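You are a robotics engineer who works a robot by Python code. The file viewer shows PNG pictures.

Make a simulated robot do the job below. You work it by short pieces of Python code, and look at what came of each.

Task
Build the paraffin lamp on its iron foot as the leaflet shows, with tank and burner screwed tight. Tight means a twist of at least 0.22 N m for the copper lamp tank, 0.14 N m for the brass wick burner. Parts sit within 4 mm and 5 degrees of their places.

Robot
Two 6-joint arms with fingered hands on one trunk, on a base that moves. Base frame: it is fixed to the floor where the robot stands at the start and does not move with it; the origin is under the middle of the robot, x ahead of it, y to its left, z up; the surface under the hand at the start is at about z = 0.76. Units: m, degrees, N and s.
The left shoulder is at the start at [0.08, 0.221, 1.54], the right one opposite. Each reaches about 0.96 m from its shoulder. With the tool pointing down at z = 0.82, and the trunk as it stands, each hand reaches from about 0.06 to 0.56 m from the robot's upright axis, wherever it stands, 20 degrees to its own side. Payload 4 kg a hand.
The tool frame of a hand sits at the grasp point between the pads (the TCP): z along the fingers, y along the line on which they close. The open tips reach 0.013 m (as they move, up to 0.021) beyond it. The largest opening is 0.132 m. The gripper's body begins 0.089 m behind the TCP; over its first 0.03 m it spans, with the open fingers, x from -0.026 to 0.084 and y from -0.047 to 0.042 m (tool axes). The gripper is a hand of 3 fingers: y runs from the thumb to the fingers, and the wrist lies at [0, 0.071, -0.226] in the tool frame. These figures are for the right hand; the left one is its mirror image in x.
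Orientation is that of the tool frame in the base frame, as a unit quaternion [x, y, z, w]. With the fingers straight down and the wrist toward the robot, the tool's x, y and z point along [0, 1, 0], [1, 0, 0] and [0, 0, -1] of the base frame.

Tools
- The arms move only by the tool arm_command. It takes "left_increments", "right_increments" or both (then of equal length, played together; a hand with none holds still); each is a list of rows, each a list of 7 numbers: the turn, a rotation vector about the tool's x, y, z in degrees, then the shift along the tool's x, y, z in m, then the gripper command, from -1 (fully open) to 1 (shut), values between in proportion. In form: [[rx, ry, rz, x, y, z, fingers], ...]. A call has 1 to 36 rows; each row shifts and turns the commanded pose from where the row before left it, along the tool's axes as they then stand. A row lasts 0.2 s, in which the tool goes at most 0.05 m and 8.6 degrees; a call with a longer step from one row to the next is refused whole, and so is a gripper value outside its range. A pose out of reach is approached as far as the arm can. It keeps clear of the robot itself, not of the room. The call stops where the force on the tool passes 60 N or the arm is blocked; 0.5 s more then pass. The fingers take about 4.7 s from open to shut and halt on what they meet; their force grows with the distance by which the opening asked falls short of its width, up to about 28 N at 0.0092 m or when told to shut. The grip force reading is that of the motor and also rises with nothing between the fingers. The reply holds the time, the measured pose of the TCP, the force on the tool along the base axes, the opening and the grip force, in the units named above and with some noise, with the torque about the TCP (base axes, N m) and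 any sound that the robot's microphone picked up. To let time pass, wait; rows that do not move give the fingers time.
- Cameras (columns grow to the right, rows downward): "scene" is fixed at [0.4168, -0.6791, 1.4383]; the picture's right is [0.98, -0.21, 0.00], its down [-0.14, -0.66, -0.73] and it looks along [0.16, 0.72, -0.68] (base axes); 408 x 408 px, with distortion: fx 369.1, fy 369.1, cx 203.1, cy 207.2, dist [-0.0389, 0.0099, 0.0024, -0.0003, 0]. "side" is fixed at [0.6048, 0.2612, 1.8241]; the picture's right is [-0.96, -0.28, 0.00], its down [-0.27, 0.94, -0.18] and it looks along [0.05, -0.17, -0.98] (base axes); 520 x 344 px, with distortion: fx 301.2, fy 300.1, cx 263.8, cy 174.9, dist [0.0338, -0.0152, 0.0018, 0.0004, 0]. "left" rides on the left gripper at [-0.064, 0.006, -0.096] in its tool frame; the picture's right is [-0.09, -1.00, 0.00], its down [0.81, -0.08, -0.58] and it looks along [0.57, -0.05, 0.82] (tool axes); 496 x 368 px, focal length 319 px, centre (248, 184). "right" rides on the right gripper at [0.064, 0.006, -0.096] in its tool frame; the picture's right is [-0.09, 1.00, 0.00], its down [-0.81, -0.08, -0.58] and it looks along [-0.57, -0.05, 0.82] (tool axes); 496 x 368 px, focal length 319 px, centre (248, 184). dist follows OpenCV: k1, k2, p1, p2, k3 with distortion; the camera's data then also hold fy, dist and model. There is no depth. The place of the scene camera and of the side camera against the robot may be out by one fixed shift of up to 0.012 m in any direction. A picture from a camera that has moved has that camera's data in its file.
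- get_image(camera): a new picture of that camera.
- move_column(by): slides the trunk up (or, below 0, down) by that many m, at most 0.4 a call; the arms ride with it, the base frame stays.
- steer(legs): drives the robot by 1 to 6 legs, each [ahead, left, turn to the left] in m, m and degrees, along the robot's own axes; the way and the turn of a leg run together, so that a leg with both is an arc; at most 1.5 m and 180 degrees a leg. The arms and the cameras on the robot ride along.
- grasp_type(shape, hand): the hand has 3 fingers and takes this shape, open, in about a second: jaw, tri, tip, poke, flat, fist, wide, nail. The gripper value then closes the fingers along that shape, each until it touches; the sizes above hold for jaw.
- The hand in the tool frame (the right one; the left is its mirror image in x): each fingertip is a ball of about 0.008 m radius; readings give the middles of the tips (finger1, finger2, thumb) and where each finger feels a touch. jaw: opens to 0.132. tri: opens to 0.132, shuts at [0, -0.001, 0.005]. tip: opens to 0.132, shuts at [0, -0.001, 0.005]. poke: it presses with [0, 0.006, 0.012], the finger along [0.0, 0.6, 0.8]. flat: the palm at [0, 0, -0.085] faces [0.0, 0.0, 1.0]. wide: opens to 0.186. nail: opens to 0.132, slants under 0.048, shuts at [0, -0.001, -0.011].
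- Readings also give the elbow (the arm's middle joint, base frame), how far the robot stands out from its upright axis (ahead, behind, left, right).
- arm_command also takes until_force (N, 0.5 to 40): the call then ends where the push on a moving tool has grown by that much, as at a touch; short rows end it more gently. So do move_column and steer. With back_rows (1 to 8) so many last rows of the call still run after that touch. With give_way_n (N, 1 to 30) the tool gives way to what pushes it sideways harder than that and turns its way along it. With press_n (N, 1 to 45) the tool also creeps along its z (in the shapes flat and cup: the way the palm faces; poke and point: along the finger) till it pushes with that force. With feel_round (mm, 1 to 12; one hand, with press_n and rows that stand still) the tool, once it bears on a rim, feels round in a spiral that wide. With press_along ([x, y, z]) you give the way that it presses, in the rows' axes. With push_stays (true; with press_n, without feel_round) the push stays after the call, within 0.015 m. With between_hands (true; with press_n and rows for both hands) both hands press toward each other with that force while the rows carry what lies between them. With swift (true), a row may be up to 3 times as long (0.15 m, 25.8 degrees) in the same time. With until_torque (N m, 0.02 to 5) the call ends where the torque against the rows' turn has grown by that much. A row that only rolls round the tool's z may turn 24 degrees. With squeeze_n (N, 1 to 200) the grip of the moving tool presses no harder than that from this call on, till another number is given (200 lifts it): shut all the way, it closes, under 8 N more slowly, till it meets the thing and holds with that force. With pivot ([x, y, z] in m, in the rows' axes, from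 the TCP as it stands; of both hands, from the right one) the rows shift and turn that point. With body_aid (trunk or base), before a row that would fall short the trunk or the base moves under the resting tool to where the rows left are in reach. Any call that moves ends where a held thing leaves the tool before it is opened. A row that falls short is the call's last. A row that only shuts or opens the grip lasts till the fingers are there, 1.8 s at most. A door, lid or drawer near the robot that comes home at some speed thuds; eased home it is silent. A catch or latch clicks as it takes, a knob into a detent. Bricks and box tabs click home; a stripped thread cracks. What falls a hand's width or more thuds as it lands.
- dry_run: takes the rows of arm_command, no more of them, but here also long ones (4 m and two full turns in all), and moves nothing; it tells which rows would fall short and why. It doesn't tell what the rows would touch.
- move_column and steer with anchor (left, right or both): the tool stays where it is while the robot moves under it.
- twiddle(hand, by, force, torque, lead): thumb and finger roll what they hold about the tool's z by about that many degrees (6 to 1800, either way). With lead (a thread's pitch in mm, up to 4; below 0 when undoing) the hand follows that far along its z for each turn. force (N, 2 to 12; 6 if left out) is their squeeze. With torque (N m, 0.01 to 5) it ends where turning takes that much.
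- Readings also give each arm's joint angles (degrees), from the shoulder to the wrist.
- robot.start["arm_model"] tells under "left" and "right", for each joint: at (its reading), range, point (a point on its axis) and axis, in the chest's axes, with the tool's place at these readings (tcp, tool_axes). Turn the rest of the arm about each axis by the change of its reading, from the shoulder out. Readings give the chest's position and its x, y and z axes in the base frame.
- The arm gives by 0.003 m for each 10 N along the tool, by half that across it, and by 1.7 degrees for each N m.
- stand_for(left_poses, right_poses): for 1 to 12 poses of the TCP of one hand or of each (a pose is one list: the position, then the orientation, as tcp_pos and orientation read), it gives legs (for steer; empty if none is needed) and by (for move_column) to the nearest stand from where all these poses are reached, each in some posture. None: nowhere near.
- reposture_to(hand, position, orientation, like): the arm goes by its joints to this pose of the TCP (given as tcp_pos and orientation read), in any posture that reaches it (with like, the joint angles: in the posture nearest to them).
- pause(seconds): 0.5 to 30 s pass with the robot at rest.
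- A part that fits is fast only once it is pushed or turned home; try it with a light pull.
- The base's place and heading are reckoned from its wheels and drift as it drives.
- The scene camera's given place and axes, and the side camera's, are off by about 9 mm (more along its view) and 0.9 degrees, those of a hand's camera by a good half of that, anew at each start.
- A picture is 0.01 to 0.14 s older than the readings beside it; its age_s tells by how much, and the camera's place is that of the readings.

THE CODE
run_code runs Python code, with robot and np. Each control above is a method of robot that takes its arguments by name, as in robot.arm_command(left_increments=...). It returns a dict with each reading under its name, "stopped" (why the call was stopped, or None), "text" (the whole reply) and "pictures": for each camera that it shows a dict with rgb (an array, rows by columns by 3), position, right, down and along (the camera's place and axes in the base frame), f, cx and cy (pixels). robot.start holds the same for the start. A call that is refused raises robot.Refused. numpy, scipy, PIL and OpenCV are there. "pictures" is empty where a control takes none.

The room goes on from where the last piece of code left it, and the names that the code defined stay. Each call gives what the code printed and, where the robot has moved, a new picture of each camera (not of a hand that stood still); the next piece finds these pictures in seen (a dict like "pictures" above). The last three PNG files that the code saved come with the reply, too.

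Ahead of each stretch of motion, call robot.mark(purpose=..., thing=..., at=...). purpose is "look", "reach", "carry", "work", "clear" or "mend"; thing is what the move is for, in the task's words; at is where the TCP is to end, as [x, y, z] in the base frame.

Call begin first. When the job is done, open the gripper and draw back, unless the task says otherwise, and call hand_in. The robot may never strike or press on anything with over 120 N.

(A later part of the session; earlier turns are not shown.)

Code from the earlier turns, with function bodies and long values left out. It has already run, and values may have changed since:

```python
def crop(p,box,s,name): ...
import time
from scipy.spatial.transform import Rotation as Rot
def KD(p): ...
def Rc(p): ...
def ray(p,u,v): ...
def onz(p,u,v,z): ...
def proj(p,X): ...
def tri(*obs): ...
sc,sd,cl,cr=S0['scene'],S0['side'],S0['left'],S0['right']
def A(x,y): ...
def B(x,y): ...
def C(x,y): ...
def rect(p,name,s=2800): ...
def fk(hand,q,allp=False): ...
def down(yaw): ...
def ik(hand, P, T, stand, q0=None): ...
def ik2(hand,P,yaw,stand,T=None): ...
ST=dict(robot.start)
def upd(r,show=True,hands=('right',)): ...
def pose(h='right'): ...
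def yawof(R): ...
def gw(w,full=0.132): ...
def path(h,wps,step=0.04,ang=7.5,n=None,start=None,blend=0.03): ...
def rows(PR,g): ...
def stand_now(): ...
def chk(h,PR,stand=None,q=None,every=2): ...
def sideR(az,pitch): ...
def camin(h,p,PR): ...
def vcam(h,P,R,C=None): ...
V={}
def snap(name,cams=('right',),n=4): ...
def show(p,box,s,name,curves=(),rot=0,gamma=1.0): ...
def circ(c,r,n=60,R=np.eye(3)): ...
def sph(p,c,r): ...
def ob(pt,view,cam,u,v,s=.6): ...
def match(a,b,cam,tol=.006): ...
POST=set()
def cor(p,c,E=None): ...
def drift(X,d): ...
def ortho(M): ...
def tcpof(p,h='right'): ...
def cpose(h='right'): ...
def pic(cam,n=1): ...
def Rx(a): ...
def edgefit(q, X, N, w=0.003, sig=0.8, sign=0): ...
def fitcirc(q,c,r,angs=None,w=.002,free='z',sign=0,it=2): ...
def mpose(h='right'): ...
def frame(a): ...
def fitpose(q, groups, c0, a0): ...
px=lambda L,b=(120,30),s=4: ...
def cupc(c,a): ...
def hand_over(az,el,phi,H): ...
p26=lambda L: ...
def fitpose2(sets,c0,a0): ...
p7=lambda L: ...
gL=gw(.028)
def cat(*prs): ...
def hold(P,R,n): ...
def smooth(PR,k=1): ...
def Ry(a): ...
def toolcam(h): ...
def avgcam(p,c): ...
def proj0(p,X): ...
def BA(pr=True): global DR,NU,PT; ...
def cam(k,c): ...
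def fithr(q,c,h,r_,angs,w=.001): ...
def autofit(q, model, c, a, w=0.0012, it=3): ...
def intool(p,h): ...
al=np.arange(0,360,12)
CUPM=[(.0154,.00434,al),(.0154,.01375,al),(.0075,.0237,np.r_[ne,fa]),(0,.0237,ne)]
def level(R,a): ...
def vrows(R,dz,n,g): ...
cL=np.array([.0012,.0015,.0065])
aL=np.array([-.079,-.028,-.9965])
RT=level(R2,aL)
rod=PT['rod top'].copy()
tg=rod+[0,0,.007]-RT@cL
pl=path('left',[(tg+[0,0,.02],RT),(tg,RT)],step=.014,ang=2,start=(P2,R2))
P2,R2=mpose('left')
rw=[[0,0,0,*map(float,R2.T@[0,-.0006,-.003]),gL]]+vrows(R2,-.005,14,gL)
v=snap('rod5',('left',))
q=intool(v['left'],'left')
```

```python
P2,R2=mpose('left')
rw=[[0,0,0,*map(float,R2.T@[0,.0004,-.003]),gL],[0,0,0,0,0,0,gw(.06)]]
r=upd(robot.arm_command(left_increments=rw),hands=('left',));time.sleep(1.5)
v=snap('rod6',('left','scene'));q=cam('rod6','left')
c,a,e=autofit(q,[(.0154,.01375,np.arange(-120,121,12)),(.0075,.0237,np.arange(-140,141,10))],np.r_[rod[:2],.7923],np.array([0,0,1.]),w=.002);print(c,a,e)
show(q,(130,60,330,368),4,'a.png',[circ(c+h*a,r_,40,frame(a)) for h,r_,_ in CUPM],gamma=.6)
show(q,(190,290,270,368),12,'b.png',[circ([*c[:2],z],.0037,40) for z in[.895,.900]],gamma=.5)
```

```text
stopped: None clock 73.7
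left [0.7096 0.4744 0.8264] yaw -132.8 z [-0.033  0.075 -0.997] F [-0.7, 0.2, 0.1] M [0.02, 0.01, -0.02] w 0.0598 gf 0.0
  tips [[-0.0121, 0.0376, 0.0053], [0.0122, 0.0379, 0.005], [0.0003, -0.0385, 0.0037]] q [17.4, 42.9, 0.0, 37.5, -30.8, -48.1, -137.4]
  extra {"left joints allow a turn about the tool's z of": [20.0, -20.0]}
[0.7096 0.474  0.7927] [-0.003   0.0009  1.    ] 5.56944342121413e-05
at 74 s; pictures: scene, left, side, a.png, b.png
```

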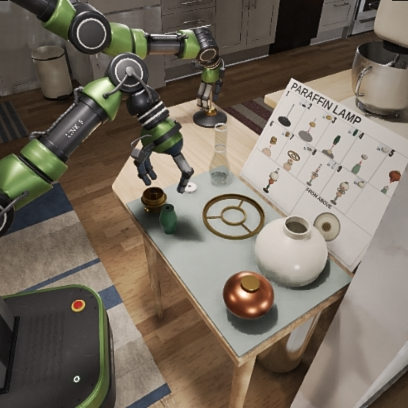

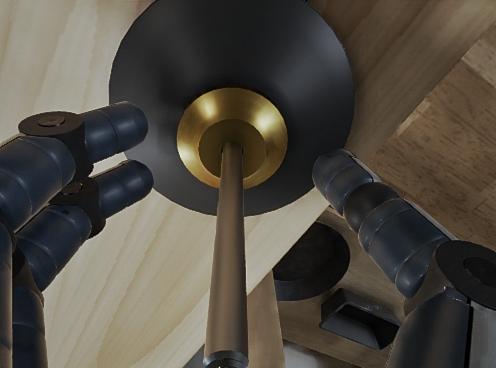

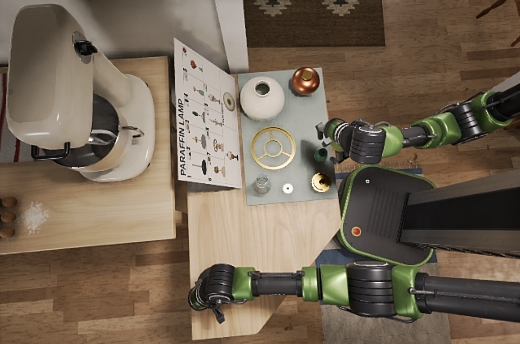

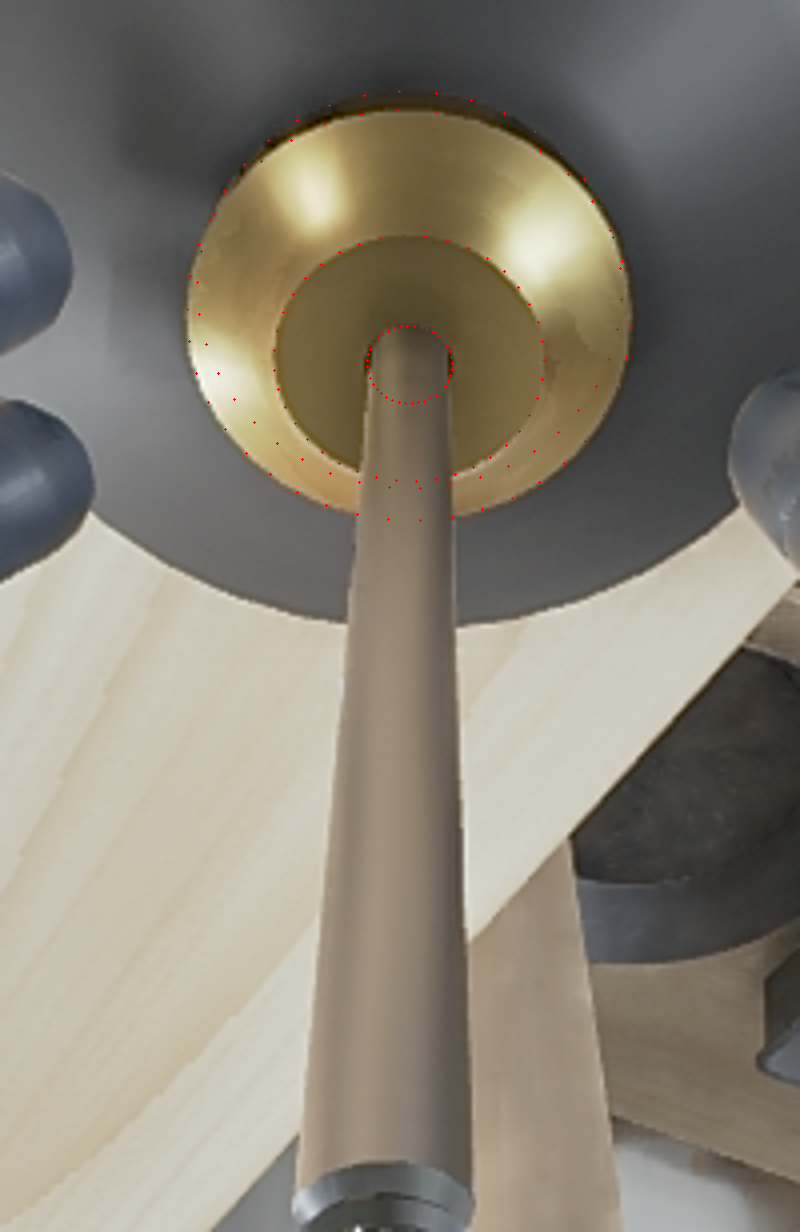

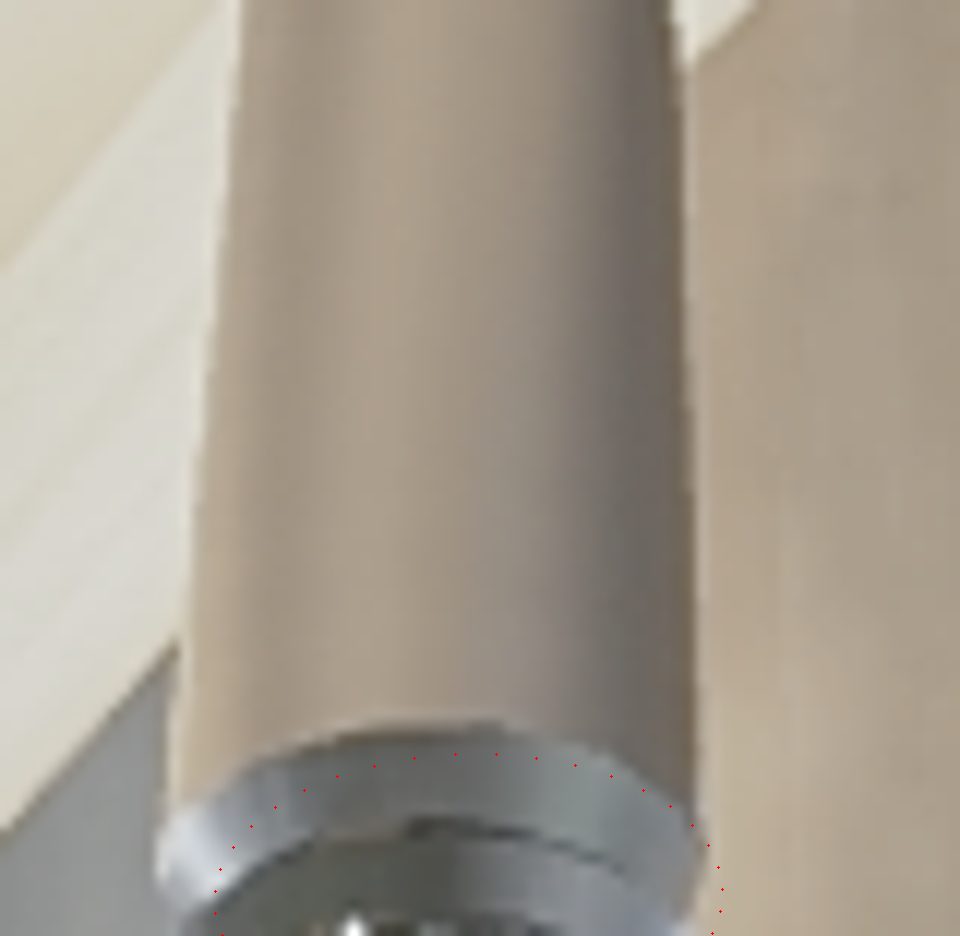

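```python
s=PT['stem hole']
prof=[(.768,.0138),(.786,.0175),(.805,.0195),(.823,.0175),(s[2],.0138)]
show(cam('rod2','scene'),(135,175,195,245),16,'a.png',[circ([*s[:2],z],r_,40) for z,r_ in prof],gamma=.6)
show(cam('rod2','right'),(195,20,300,130),9,'b.png',[circ([*s[:2],z],r_,40) for z,r_ in prof],gamma=.6)
q=cam('rod5','left');show(q,(190,310,270,368),12,'c.png',[circ([.7096,.474,z],.004,60) for z in[.8945,.8995]],gamma=.5)
P2,R2=mpose('left');P,R=mpose()
PL=np.array([.505,.325,.94]);RL=sideR(-79,3)
pl=smooth(path('left',[(P2+[0,0,.125],R2),(PL,RL)],start=(P2,R2),step=.03),1);n=len(pl[0])-1
chk('left',pl,every=3)
q=cam('rod2','right');c=fitcirc(q,s,.0138,free='r');print(c)
Rg=down(140);tg=np.r_[c[0][:2],.809]-.001*Rg[:,1]
pr=path('right',[(tg,Rg)],n=n,start=(P,R))
print(robot.dry_run(left_increments=rows(pl,gw(.09)),right_increments=rows(pr,gw(.06)))['text'])
```

```text
0 [0.71  0.475 0.827] [  17.   44.    0.   35.  -31.  -47. -137.] 0.0
3 [0.71  0.475 0.902] [  17.   41.    0.   54.  -26.  -61. -146.] 0.0
6 [0.69  0.461 0.951] [  19.   41.    0.   63.  -18.  -75. -148.] 0.0
9 [0.646 0.428 0.948] [  24.   40.    0.   65.   -5.  -89. -141.] 0.0
12 [0.601 0.396 0.946] [  29.   36.    0.   67.   10. -100. -133.] 0.0
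15 [0.557 0.363 0.943] [  34.   30.    0.   69.   25. -107. -122.] 0.0
18 [0.514 0.332 0.941] [  39.   21.    0.   72.   40. -112. -112.] 0.0
19 [0.505 0.325 0.94 ] [  40.   19.    0.   73.   43. -112. -110.] 0.0
(array([ 0.4853, -0.0426,  0.8417]), np.float64(0.01479), 9e-05)
every row is in reach
left fingertips at the last pose, as now bent (base frame): [[0.495, 0.316, 0.978], [0.518, 0.32, 0.978], [0.505, 0.323, 0.901]]
right fingertips at the last pose, as now bent (base frame): [[0.45, -0.029, 0.804], [0.466, -0.011, 0.804], [0.517, -0.069, 0.805]]
at 74 s; pictures: scene, side, a.png, b.png, c.png
```

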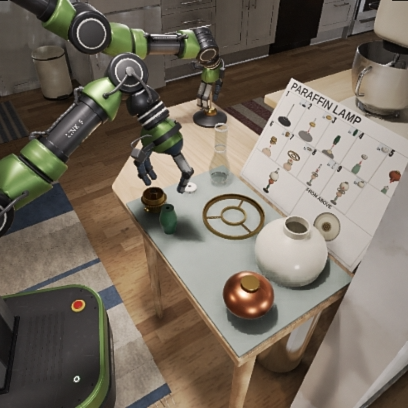

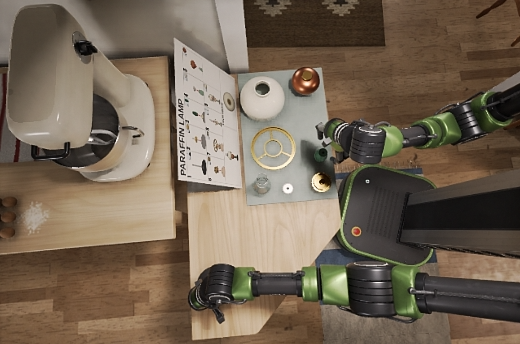

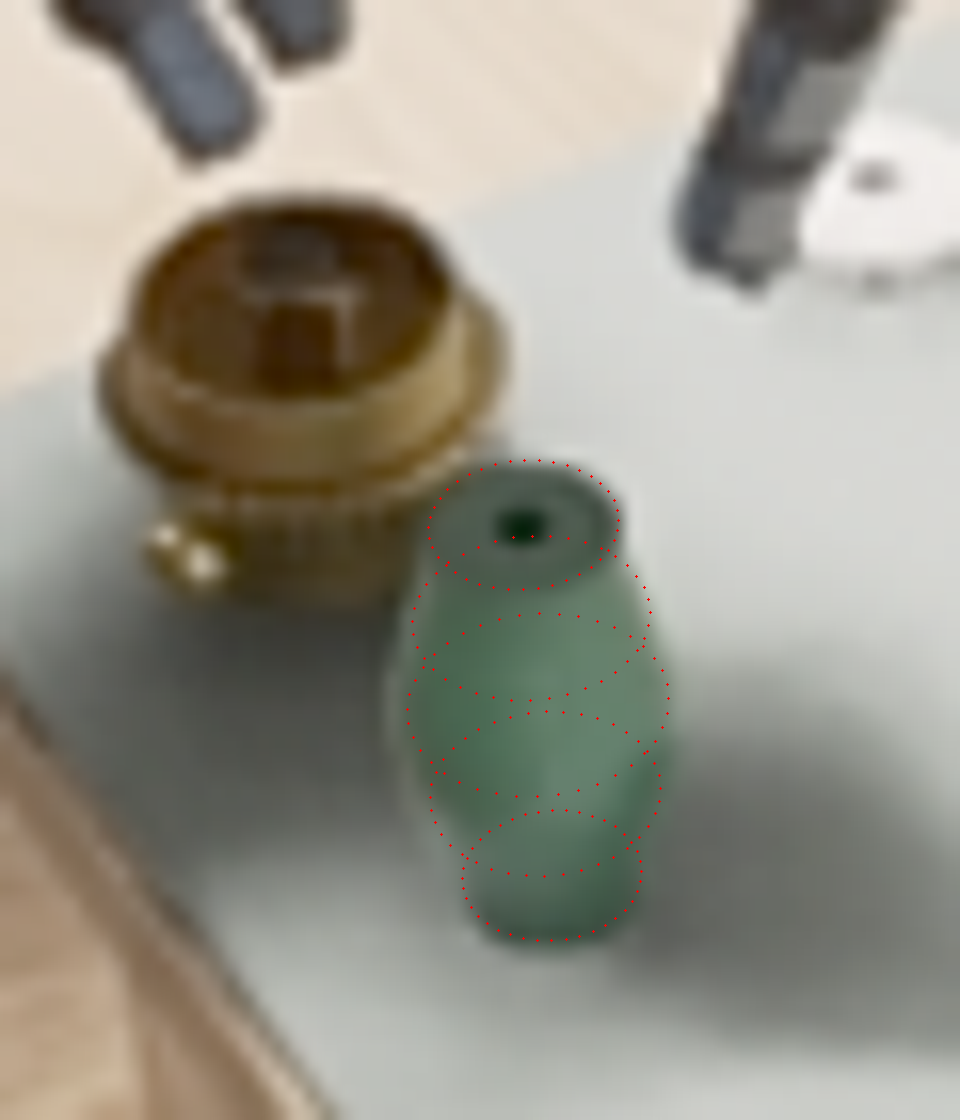

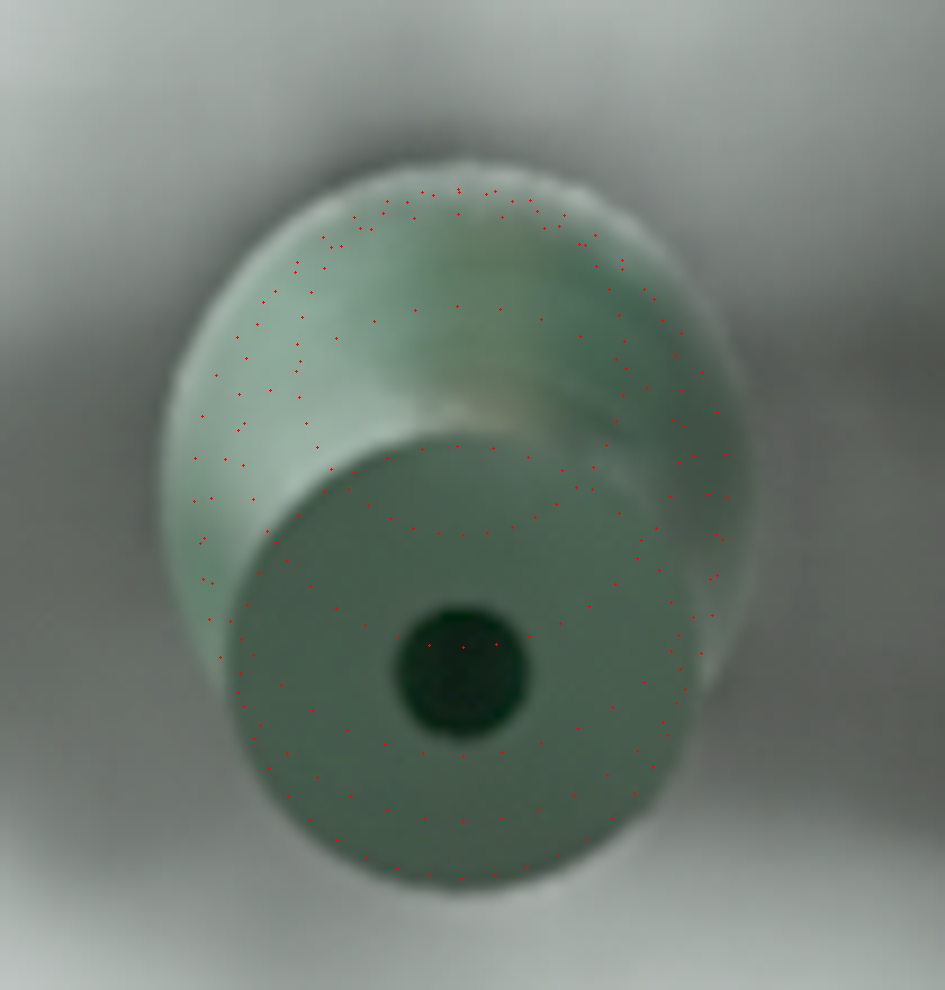

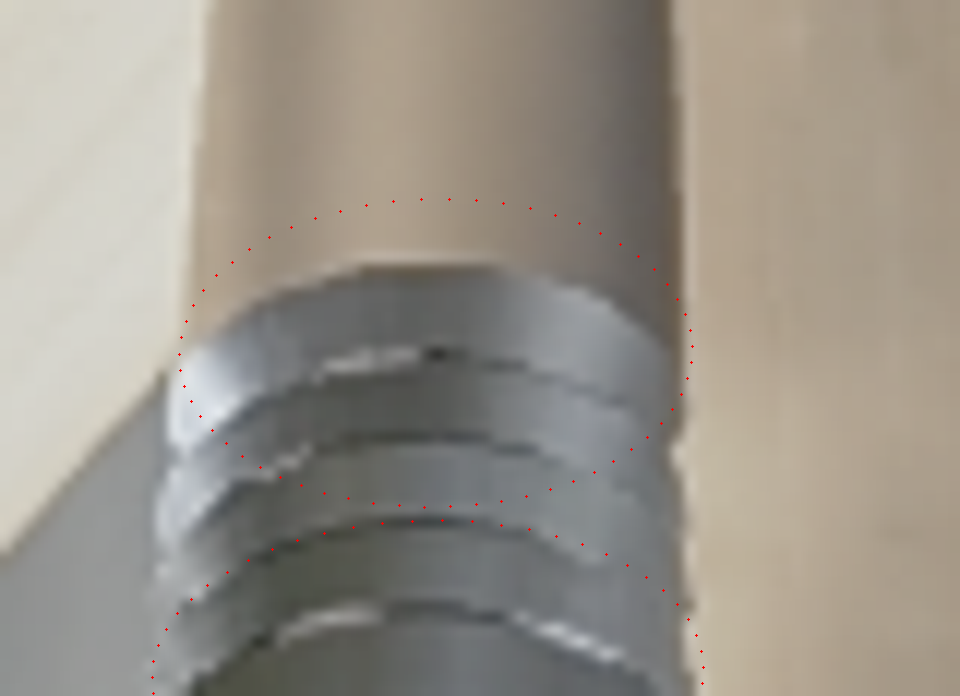

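```python
pl=smooth(path('left',[(P2+[0,0,.135],R2),(PL,RL)],start=(P2,R2),step=.03),1);n=len(pl[0])-1
tg[2]=.8085
pr=path('right',[(tg,Rg)],n=n,start=(P,R))
rl=rows(pl,-1)
for x in rl[:8]: x[6]=gw(.06)
robot.mark(purpose='reach',thing='green stem',at=tg.tolist())
r=upd(robot.arm_command(left_increments=rl,right_increments=rows(pr,gw(.06))),hands=('left','right'))
v=snap('stem1');q=intool(v['right'],'right');c0=fitcirc(q,[0,.001,-.0332],.0148,free='z',w=.003);print(c0)
if r['stopped'] is None and np.linalg.norm(c0[0][:2])<.004:
    r=upd(robot.arm_command(right_increments=[[0,0,0,float(c0[0][0]),float(c0[0][1]-.001),0,gw(.05)],[0,0,0,0,0,0,1],[0,0,0,0,0,0,1]],squeeze_n=14));time.sleep(1)
    v=snap('stem2');q=intool(v['right'],'right');c1=fitcirc(q,c0[0],.0148,free='z',w=.003);print(c1)
    show(q,(120,60,380,290),4,'a.png',[circ(c1[0],.0148)],gamma=.6)
```

```text
stopped: None clock 78.4
left [0.5045 0.324  0.9406] yaw -76.8 z [ 0.19  -0.98  -0.053] F [0.0, 0.0, 0.4] M [-0.01, 0.02, 0.02] w 0.1318 gf 0.2
  tips [[-0.0119, 0.0743, 0.0061], [0.0123, 0.0736, 0.0058], [-0.0001, -0.0744, 0.0042]] q [40.1, 18.5, 0.0, 73.4, 43.6, -112.2, -109.5]
right [ 0.485  -0.0437  0.8085] yaw 140.3 z [-0.002 -0.001 -1.   ] F [-0.2, -0.1, 0.0] M [0.02, 0.01, -0.02] w 0.0597 gf 0.0
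  tips [[0.0125, 0.0377, 0.005], [-0.0109, 0.038, 0.0052], [0.0001, -0.0388, 0.0039]] q [-32.4, 4.8, 0.0, 93.2, -37.9, -84.8, -108.9]
  extra {"left joints allow a turn about the tool's z of": [70.0, 0.0], "right joints allow a turn about the tool's z of": [50.0, -50.0]}
(array([-0.0003,  0.0006, -0.0331]), 0.0148, 3e-05)
stopped: None clock 81.2
right [ 0.4855 -0.0439  0.8086] yaw 139.7 z [-0.003 -0.003 -1.   ] F [0.4, -0.4, -0.6] M [0.02, 0.03, 0.0] w 0.034 gf 14.0
  tips [[0.0121, 0.0239, 0.0053], [-0.0121, 0.0259, 0.0044], [0.0006, -0.0244, 0.0036]] q [-32.3, 5.0, 0.0, 93.0, -38.0, -85.1, -108.6]
  extra {'left_mean force': [-0.16, -0.25, 0.05], 'right_mean force': [-0.37, -0.09, 0.12], 'right_touch': [[0.0076, 0.0197, 0.0033], [-0.0112, 0.0196, 0.004], [-0.0008, -0.0187, 0.0033]], "right joints allow a turn about the tool's z of": [50.0, -50.0]}
(array([-0.0013,  0.0014, -0.0338]), 0.0148, 9e-05)
at 81 s; pictures: scene, right, left, side, a.png
```

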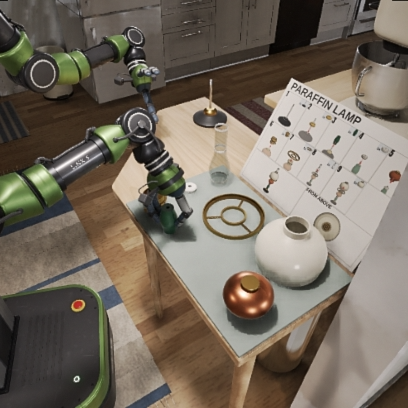

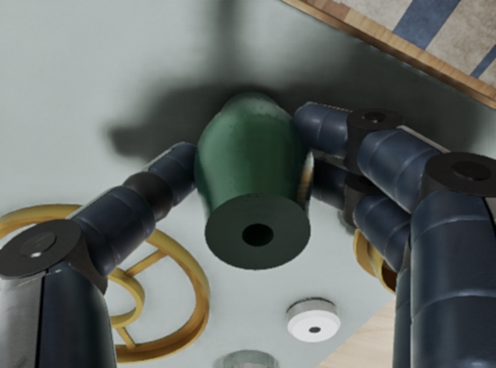

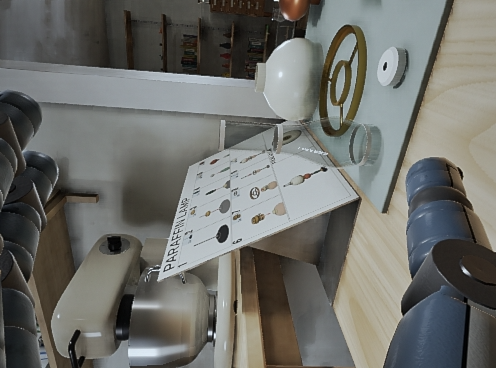

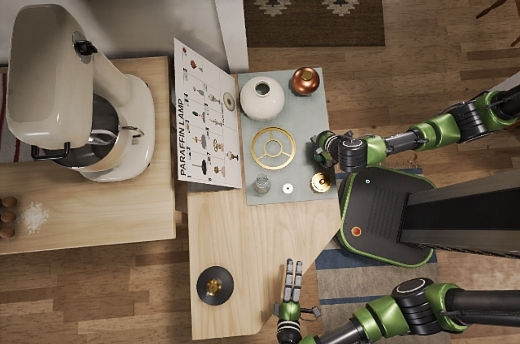

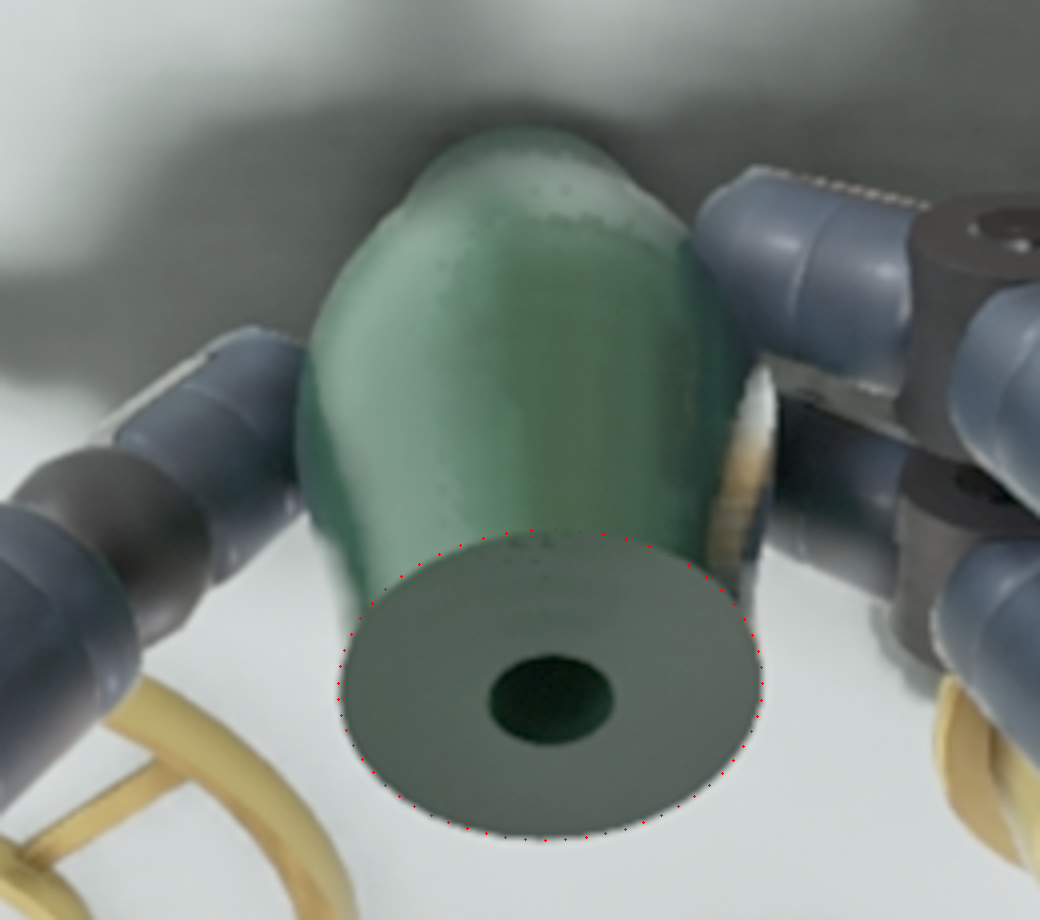

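```python
qs=cor(sd,'side');qc=cor(sc,'scene')
print('leg',onz(qc,478/3,948/3,0),onz(qc,442/3,720/3,.55),'base',[onz(qs,*p,.27).round(3) for p in[(338,215),(337,235),(345,182),(358,256)]],onz(qs,336,220,.12))
STN=(0.085,0.37,0,1.395)
for k,P_,ys_ in[('white',[.564,.097,.783],[120,140]),('tank',[.605,-.293,.85],[60,90,120]),('tank up',[.605,-.293,.94],[60,90,120]),('burner',[.46,.05,.82],[110,140]),('ring',[.6525,-.032,.77],[80,140]),('chim',[.6515,.1155,.93],[140]),('shade',[.7356,-.187,.877],[80,100,120]),('rod',[.71,.474,.848],[130,140,150]),('rod',[.71,.474,.99],[100,110,140,180,190])]:
    for y in ys_: q,e=ik2('right',P_,y,STN) if y<170 else ik('right',P_,down(y),STN,q);print(k,y,q.round(0),round(e,3))
P,R=mpose()
pr=smooth(path('right',[(P+[0,0,.07],R),([.55,.02,1.01],R),([.625,.104,1.03],R)],start=(P,R),step=.035),1)
print(robot.dry_run(right_increments=rows(pr,1))['text'])
```

```text
leg [0.4337 0.1923 0.    ] [0.4292 0.136  0.55  ] base [array([0.262, 0.083, 0.27 ]), array([0.244, 0.181, 0.27 ]), array([ 0.267, -0.093,  0.27 ]), array([0.122, 0.252, 0.27 ])] [0.2335 0.0958 0.12  ]
white 120 [  -1.   -3.    0.   98.  -36.  -76. -116.] 0.0
white 140 [   1.   -6.    0.  101.  -27.  -65. -136.] 0.0
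tank 60 [ 39.  40.   0.  48. -40. -83. -95.] 0.0
tank 90 [  40.   32.    0.   61.  -32.  -68. -125.] 0.0
tank 120 [  43.   28.    0.   67.  -13.  -57. -160.] 0.0
tank up 60 [  39.   39.    0.   63.  -40.  -94. -105.] 0.0
tank up 90 [  40.   33.    0.   74.  -30.  -80. -132.] 0.0
tank up 120 [  43.   30.    0.   80.  -11.  -71. -163.] 0.0
burner 110 [   7.  -17.    0.  117.  -35.  -82. -117.] 0.0
burner 140 [  13.  -21.    0.  120.  -19.  -64. -150.] 0.0
ring 80 [ 13.  22.   0.  64. -40. -85. -89.] 0.0
ring 140 [  17.   11.    0.   79.  -18.  -54. -152.] 0.0
chim 140 [  -2.   11.    0.  106.  -25.  -86. -144.] 0.0
shade 80 [ 25.  48.   0.  37. -40. -77. -98.] 0.0
shade 100 [  26.   41.    0.   49.  -34.  -69. -119.] 0.0
shade 120 [  27.   37.    0.   56.  -24.  -61. -142.] 0.0
rod 130 [-37.  45.   0.  37. -40. -83. -87.] 0.0
rod 140 [-37.  41.   0.  44. -40. -79. -97.] 0.0
rod 150 [ -37.   38.    0.   50.  -38.  -74. -107.] 0.0
rod 100 [ -37.   52.    0.   48.  -39. -115.  -76.] 0.0
rod 110 [ -37.   49.    0.   53.  -41. -111.  -85.] 0.0
rod 140 [ -37.   42.    0.   67.  -39.  -97. -112.] 0.0
rod 180 [ -34.   35.    0.   79.  -22.  -81. -149.] 0.0
rod 190 [ -33.   34.    0.   81.  -15.  -78. -158.] 0.0
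every row is in reach
right fingertips at the last pose, as now bent (base frame): [[0.597, 0.11, 1.026], [0.612, 0.129, 1.026], [0.643, 0.088, 1.027]]
at 81 s; pictures: scene, side
```

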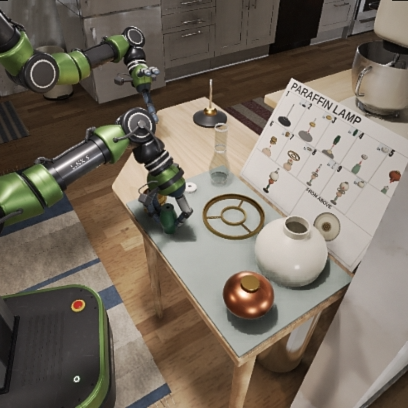

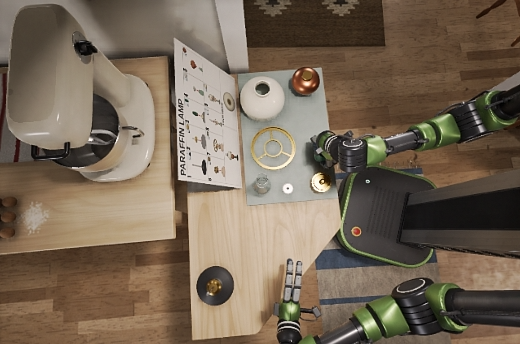

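```python
robot.mark(purpose='carry',thing='green stem',at=[.71,.474,.849])
r=upd(robot.arm_command(right_increments=rows(pr,1)))
if r['stopped'] is None and ST['right_grip_force']>8:
    snap('stem3',('right','left','scene','side'))
    r=upd(robot.steer(legs=[[.085,.372,0]]),hands=('left','right'));print(ST['robot x, y, heading'],ST['chest position']);time.sleep(1)
    v=snap('stem4',('right','left','scene','side'));POST.add('stem4')
    for nme,h,b in[('a.png','right',(180,0,320,140)),('b.png','left',(120,40,420,200))]:
        show(cam('stem4',h),b,7 if h=='right' else 5,nme,[circ(PT[k],.004,20) for k in['rod top','rod base']],gamma=.65)
```

```text
stopped: None clock 83.9
right [0.6241 0.1039 1.0306] yaw 139.7 z [-0.    -0.004 -1.   ] F [-0.1, 0.1, -1.3] M [-0.02, -0.01, -0.03] w 0.034 gf 13.7
  tips [[0.0121, 0.0239, 0.0053], [-0.0121, 0.0259, 0.0044], [0.0006, -0.0244, 0.0036]] q [-37.2, 43.3, 0.0, 71.8, -39.9, -101.3, -115.7]
  extra {'right_touch': [[0.0079, 0.0197, 0.003], [-0.0107, 0.0204, 0.0034], [-0.0013, -0.0187, 0.0024]], "right joints allow a turn about the tool's z of": [30.0, -60.0]}
stopped: None clock 87.5
left [0.5924 0.6914 0.9406] yaw -77.0 z [ 0.184 -0.981 -0.053] F [0.2, -0.4, -0.2] M [0.01, 0.0, 0.0] w 0.1318 gf 0.0
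  tips [[-0.0119, 0.0743, 0.0061], [0.0123, 0.0736, 0.0058], [-0.0001, -0.0744, 0.0042]] q [40.0, 16.7, 0.0, 77.2, 44.0, -113.3, -108.3]
right [0.7104 0.4697 1.0304] yaw 139.5 z [ 0.003 -0.001 -1.   ] F [-0.4, 0.0, -2.1] M [0.0, -0.01, 0.0] w 0.034 gf 14.3
  tips [[0.0121, 0.0239, 0.0053], [-0.0121, 0.0259, 0.0044], [0.0006, -0.0244, 0.0036]] q [-37.1, 41.7, 0.0, 75.7, -40.0, -102.3, -116.6]
  extra {'right_touch': [[0.0087, 0.0201, 0.004], [-0.0109, 0.0204, 0.0031], [-0.0006, -0.0191, 0.0034]]}
[0.0842, 0.3703, -0.2] [0.1003, 0.379, 1.3939]
at 87 s; pictures: scene, right, left, side, a.png, b.png
```

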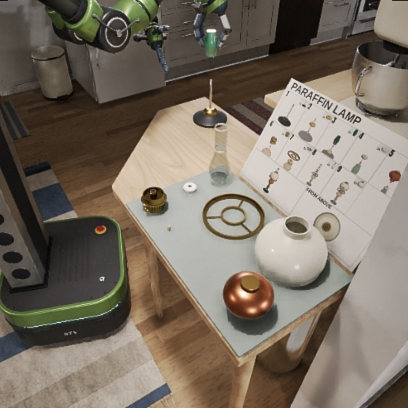

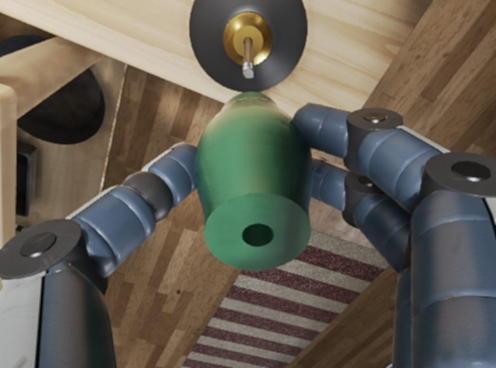

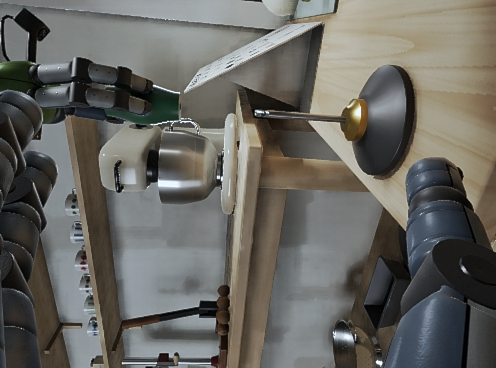

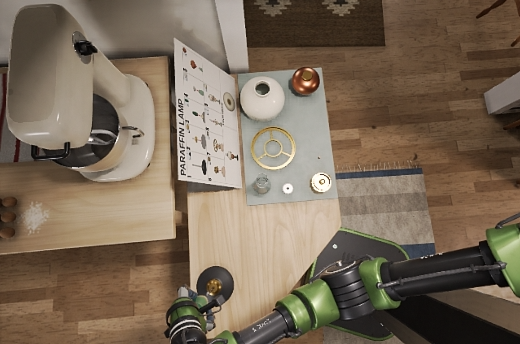

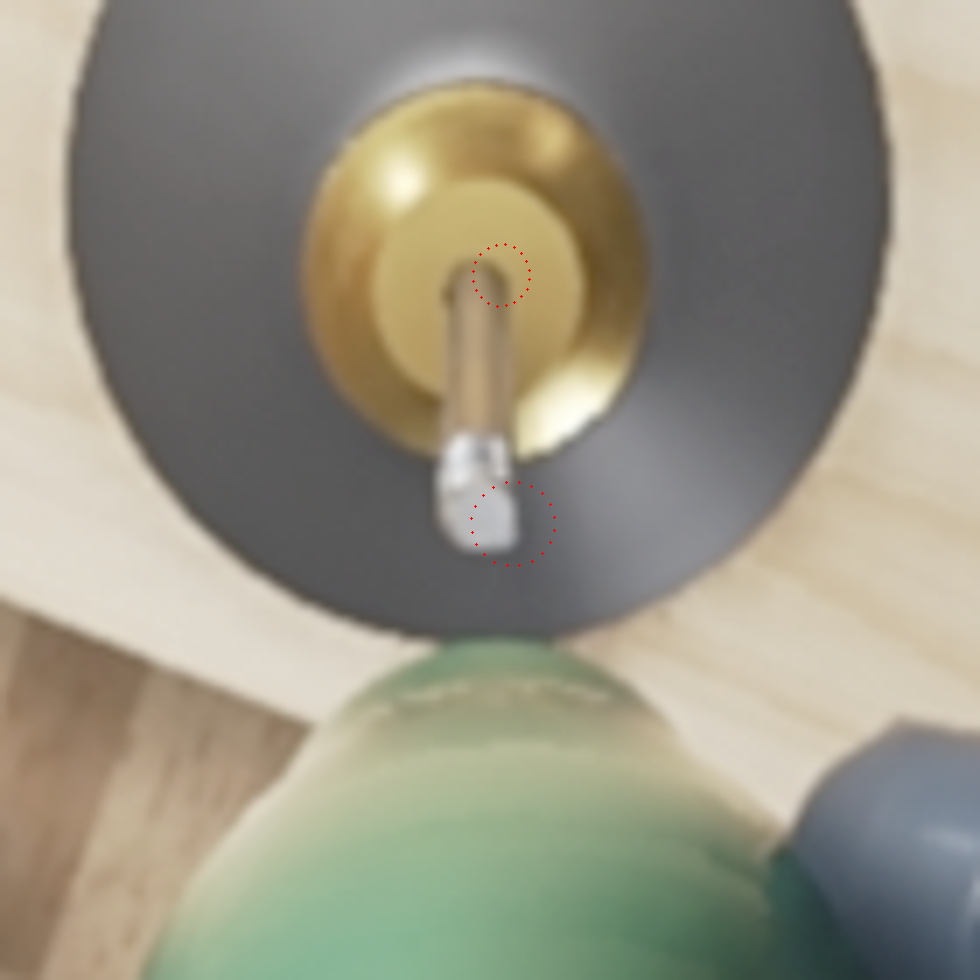

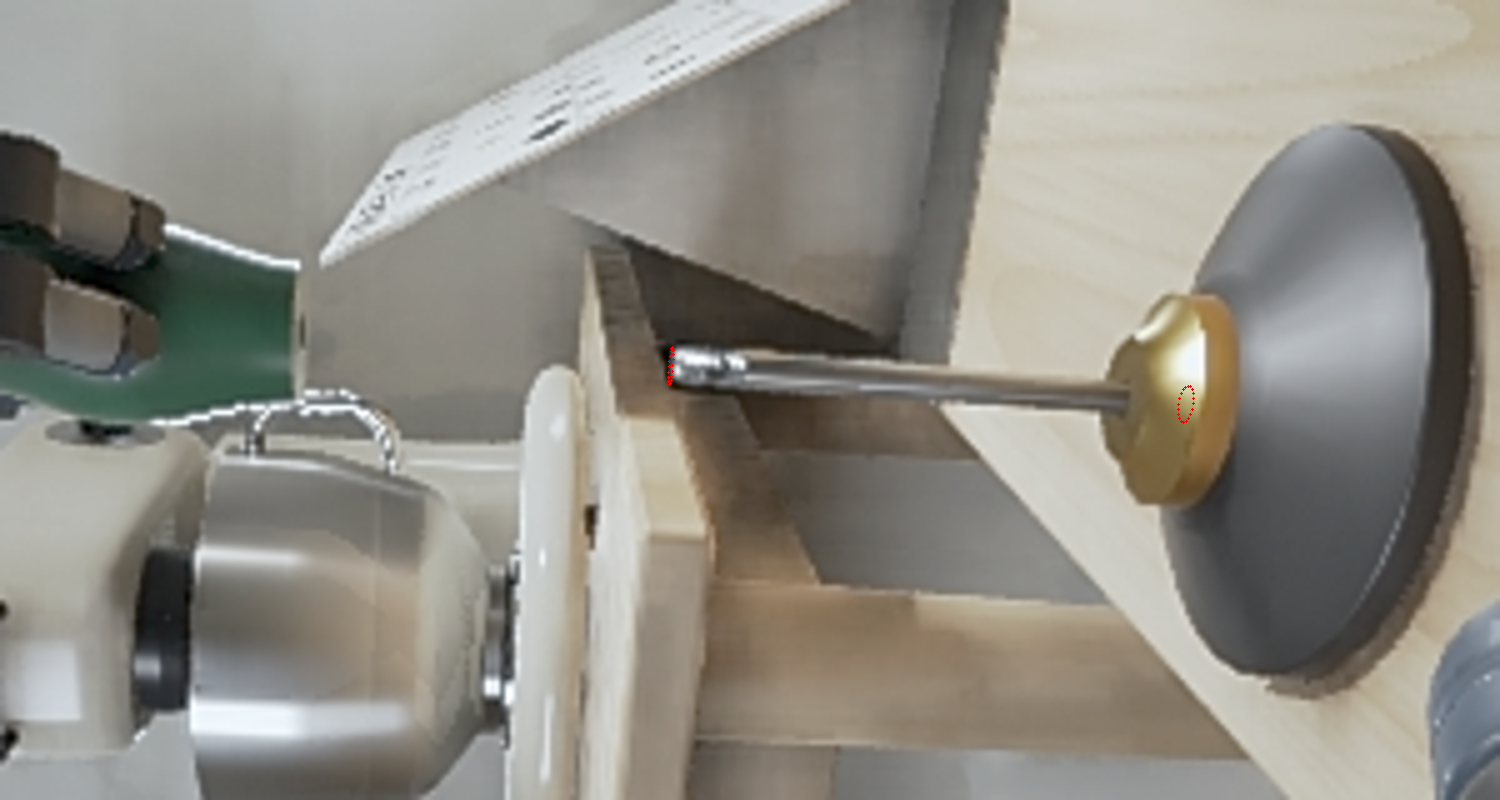

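```python
qr,ql=cam('stem4','right'),cam('stem4','left')
rodN,e=tri((qr,180+478/7,515/7),(ql,120+670/5,40+367/5));print(rodN,e,onz(qr,180+478/7,515/7,.9103),fitcirc(qr,[*rodN[:2],.808],.01375,free='r',angs=np.arange(100,360,10)))
P,R=mpose();q=intool(v['right'],'right')
STM=[(.074,.0148,al),(.074,.00434,al)]
q1=intool(V['stem1']['right'],'right');R1=tcpof(V['stem1']['right'])[1]
c,a,e=autofit(q1,STM,np.array([0,.0006,.041]),np.array([0,0,-1.]));print('standing',c,R1@a,e)
print(fitcirc(q1,[0,.0006,.0408],.0148,angs=np.arange(-60,61,8),free='r'))
STM.append((0,.0148,np.arange(-55,56,8)))
c,a,e=autofit(q1,STM,c,a);print('standing',c,R1@a,e)
c,a,e=autofit(q,STM,np.array([-.0013,.0014,.040]),np.array([0,0,-1.]));print('held',c,a,e,P+R@c)
print(proj(ql,P+R@c),[120+301/5,40+331/5])
show(q,(170,70,330,280),5,'a.png',[circ(c+h*a,r_,60,frame(a)) for h,r_,_ in STM],gamma=.8)
```

```text
[0.7124 0.4706 0.9101] [0.0002, 0.0002] [0.7122 0.4704 0.9103] (array([0.7124, 0.4706, 0.808 ]), np.float64(0.01401), 0.00014)
standing [-0.0004  0.0002  0.0409] [-0.0019  0.0057  1.    ] 5.988226430522856e-05
(array([-0.0014,  0.0004,  0.0408]), np.float64(0.01562), 0.00017)
standing [-0.0005  0.0003  0.0409] [-0.0016  0.0043  1.    ] 4.266399608001889e-05
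held [-0.0004  0.0002  0.0394] [-0.0055  0.0175 -0.9998] 4.0238592971535755e-05 [0.7115 0.4709 0.9903]
[[180.8851 107.2729]] [180.2, 106.2]
at 87 s; pictures: a.png
```

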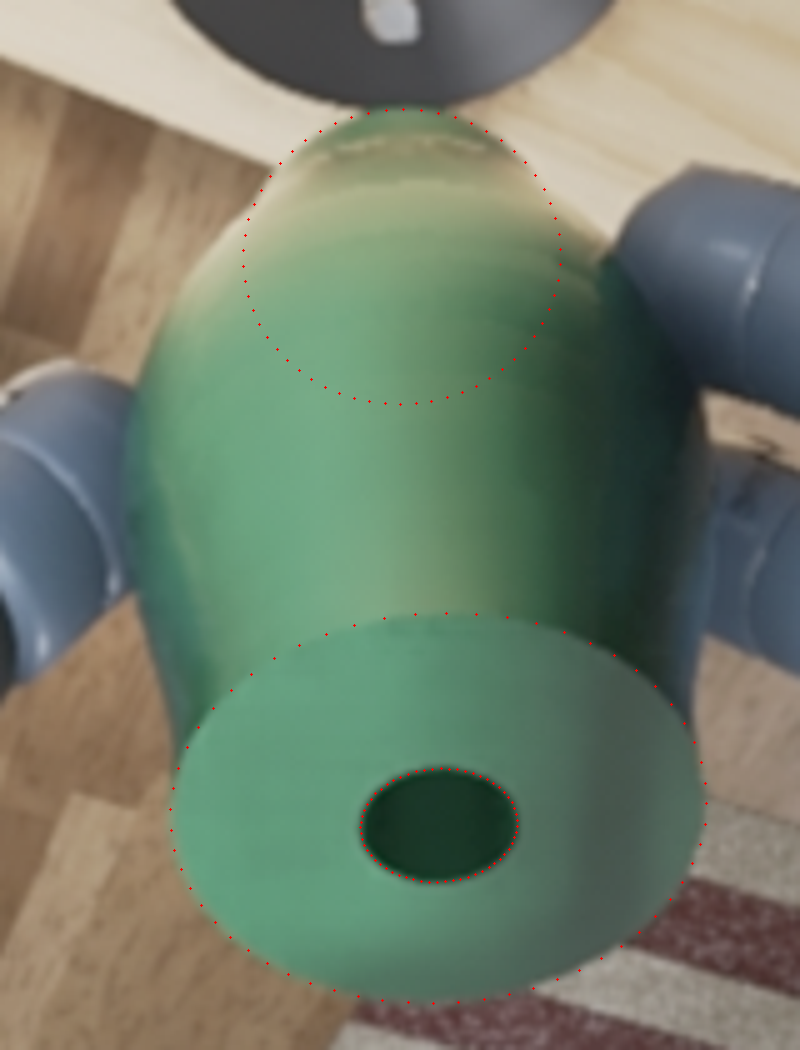

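```python
cS,aS=c,a;ROD=np.array([.7123,.4705,.9102])
RT=level(R,aS);tg=ROD+[0,0,.005]-RT@cS
pr=path('right',[(tg,RT)],step=.016,start=(P,R))
r=upd(robot.arm_command(right_increments=rows(pr,1)))
v=snap('stem5',('right','left'));P,R=mpose();print(P+R@cS,R@aS)
qr=cam('stem5','right');QL=cam('stem4','left')
def lview(v): q=dict(QL);q['rgb']=v['left']['rgb'];return q
for k in['stem4','stem5']: print(fitcirc(cam(k,'right'),[*ROD[:2],.768],.062,angs=np.r_[np.arange(-65,10,5),np.arange(90,165,5)],w=.004,free='r',sign=1))
show(lview(v),(210,85,300,140),14,'a.png',[circ(ROD+[0,0,.005],.0148),circ(ROD,.004)],rot=-1,gamma=.6)
```

```text
stopped: None clock 89.8
right [0.7101 0.4678 0.9559] yaw 139.7 z [-0.005  0.015 -1.   ] F [1.1, -0.2, -2.4] M [0.01, -0.01, 0.0] w 0.034 gf 14.5
  tips [[0.0121, 0.0239, 0.0053], [-0.0121, 0.0259, 0.0044], [0.0006, -0.0244, 0.0036]] q [-36.6, 37.8, 0.0, 69.9, -38.0, -94.6, -110.5]
  extra {'right_touch': [[0.008, 0.0199, 0.0034], [-0.011, 0.0206, 0.0034], [-0.001, -0.0189, 0.0026]], "right joints allow a turn about the tool's z of": [50.0, -60.0]}
[0.7099 0.4691 0.9171] [-0.005   0.0002  1.    ]
(array([0.7126, 0.4713, 0.768 ]), np.float64(0.06114), 0.00012)
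(array([0.7121, 0.4708, 0.768 ]), np.float64(0.06136), 0.00012)
at 90 s; pictures: scene, right, side, a.png
```

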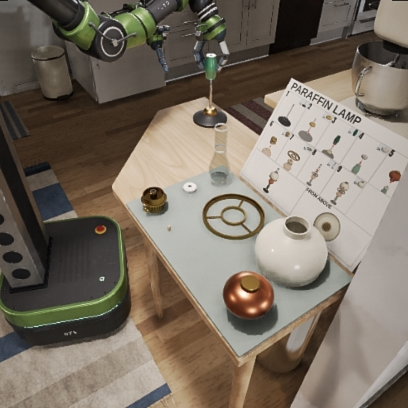

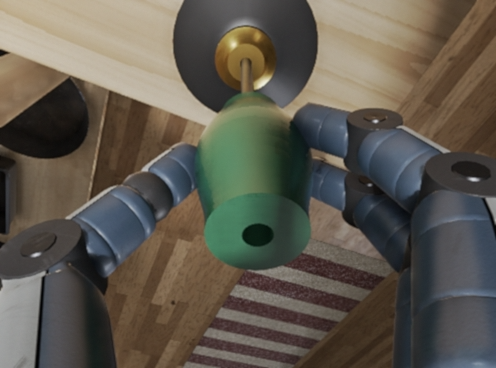

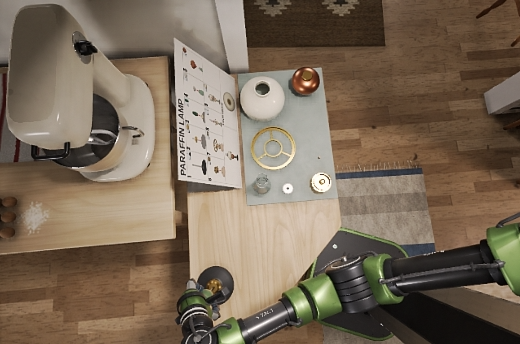

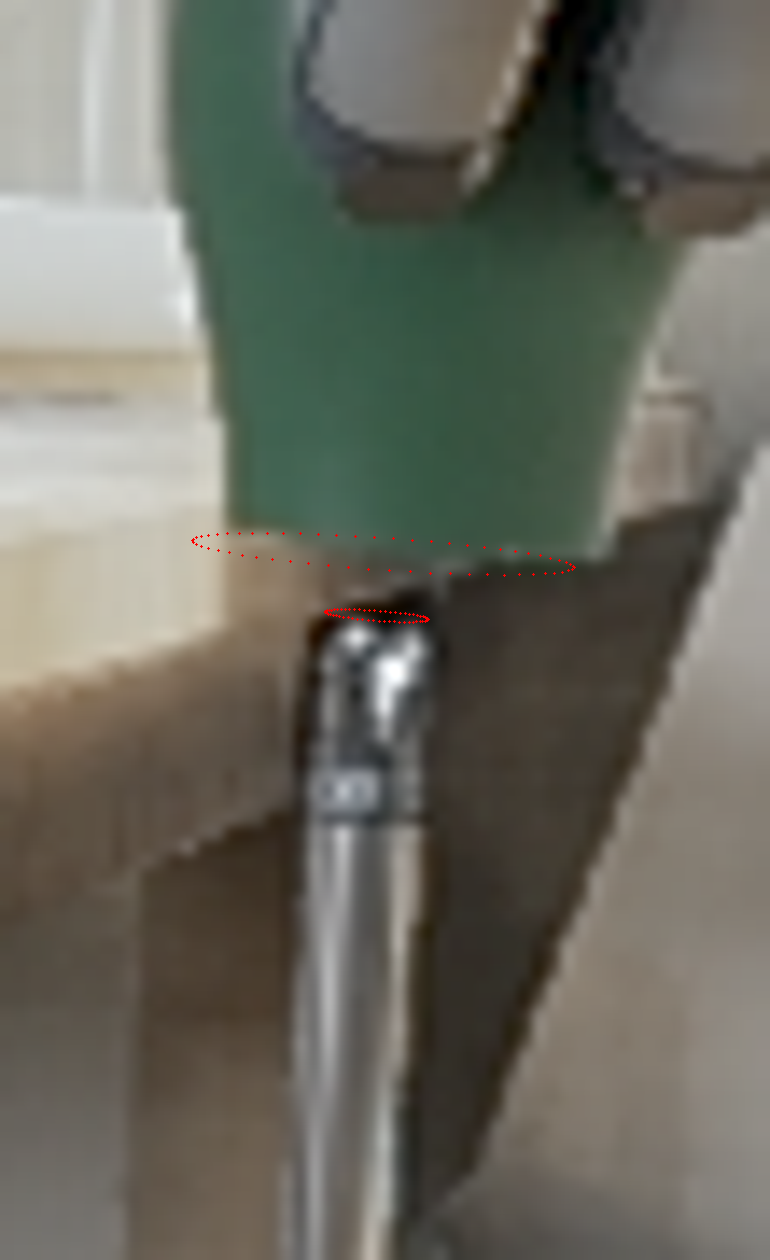

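```python
def corr(R,c,a,d,g,n=2):
    RT=level(R,a);return rows(path('right',[(np.array(d)+R@c-RT@c,RT)],n=n,start=(np.zeros(3),R)),g),RT
rw,RT=corr(R,cS,aS,[.0023,.0015,-.002],1)
r=upd(robot.arm_command(right_increments=rw+vrows(RT,-.0015,8,1)+vrows(RT,-.003,4,1),until_force=3.5))
v=snap('stem6',('right','left'));P,R=mpose();c,a,e=autofit(intool(v['right'],'right'),STM,cS,aS);print(c,a,P+R@c,R@a)
show(lview(v),(220,85,370,140),8,'a.png',[circ([*ROD[:2],(P+R@c)[2]],.0148),circ([*ROD[:2],.808],.004)],rot=-1,gamma=.6)
```

```text
stopped: None clock 93.2
right [0.7122 0.4702 0.9307] yaw 139.8 z [-0.015  0.017 -1.   ] F [-2.2, 0.7, -1.0] M [0.01, 0.02, 0.01] w 0.0346 gf 14.0
  tips [[0.0125, 0.0225, 0.005], [-0.0121, 0.0259, 0.0044], [0.0, -0.0266, 0.0047]] q [-36.4, 38.1, 0.0, 65.1, -37.4, -91.4, -108.1]
  extra {'right_touch': [[0.0083, 0.0189, 0.0036], [-0.0109, 0.0202, 0.0042], [-0.0005, -0.0193, 0.0036]], "right joints allow a turn about the tool's z of": [50.0, -60.0]}
[0.0001 0.0003 0.0392] [-0.021   0.002  -0.9998] [0.712  0.4707 0.8917] [0.0272 0.0011 0.9996]
at 93 s; pictures: scene, right, side, a.png
```

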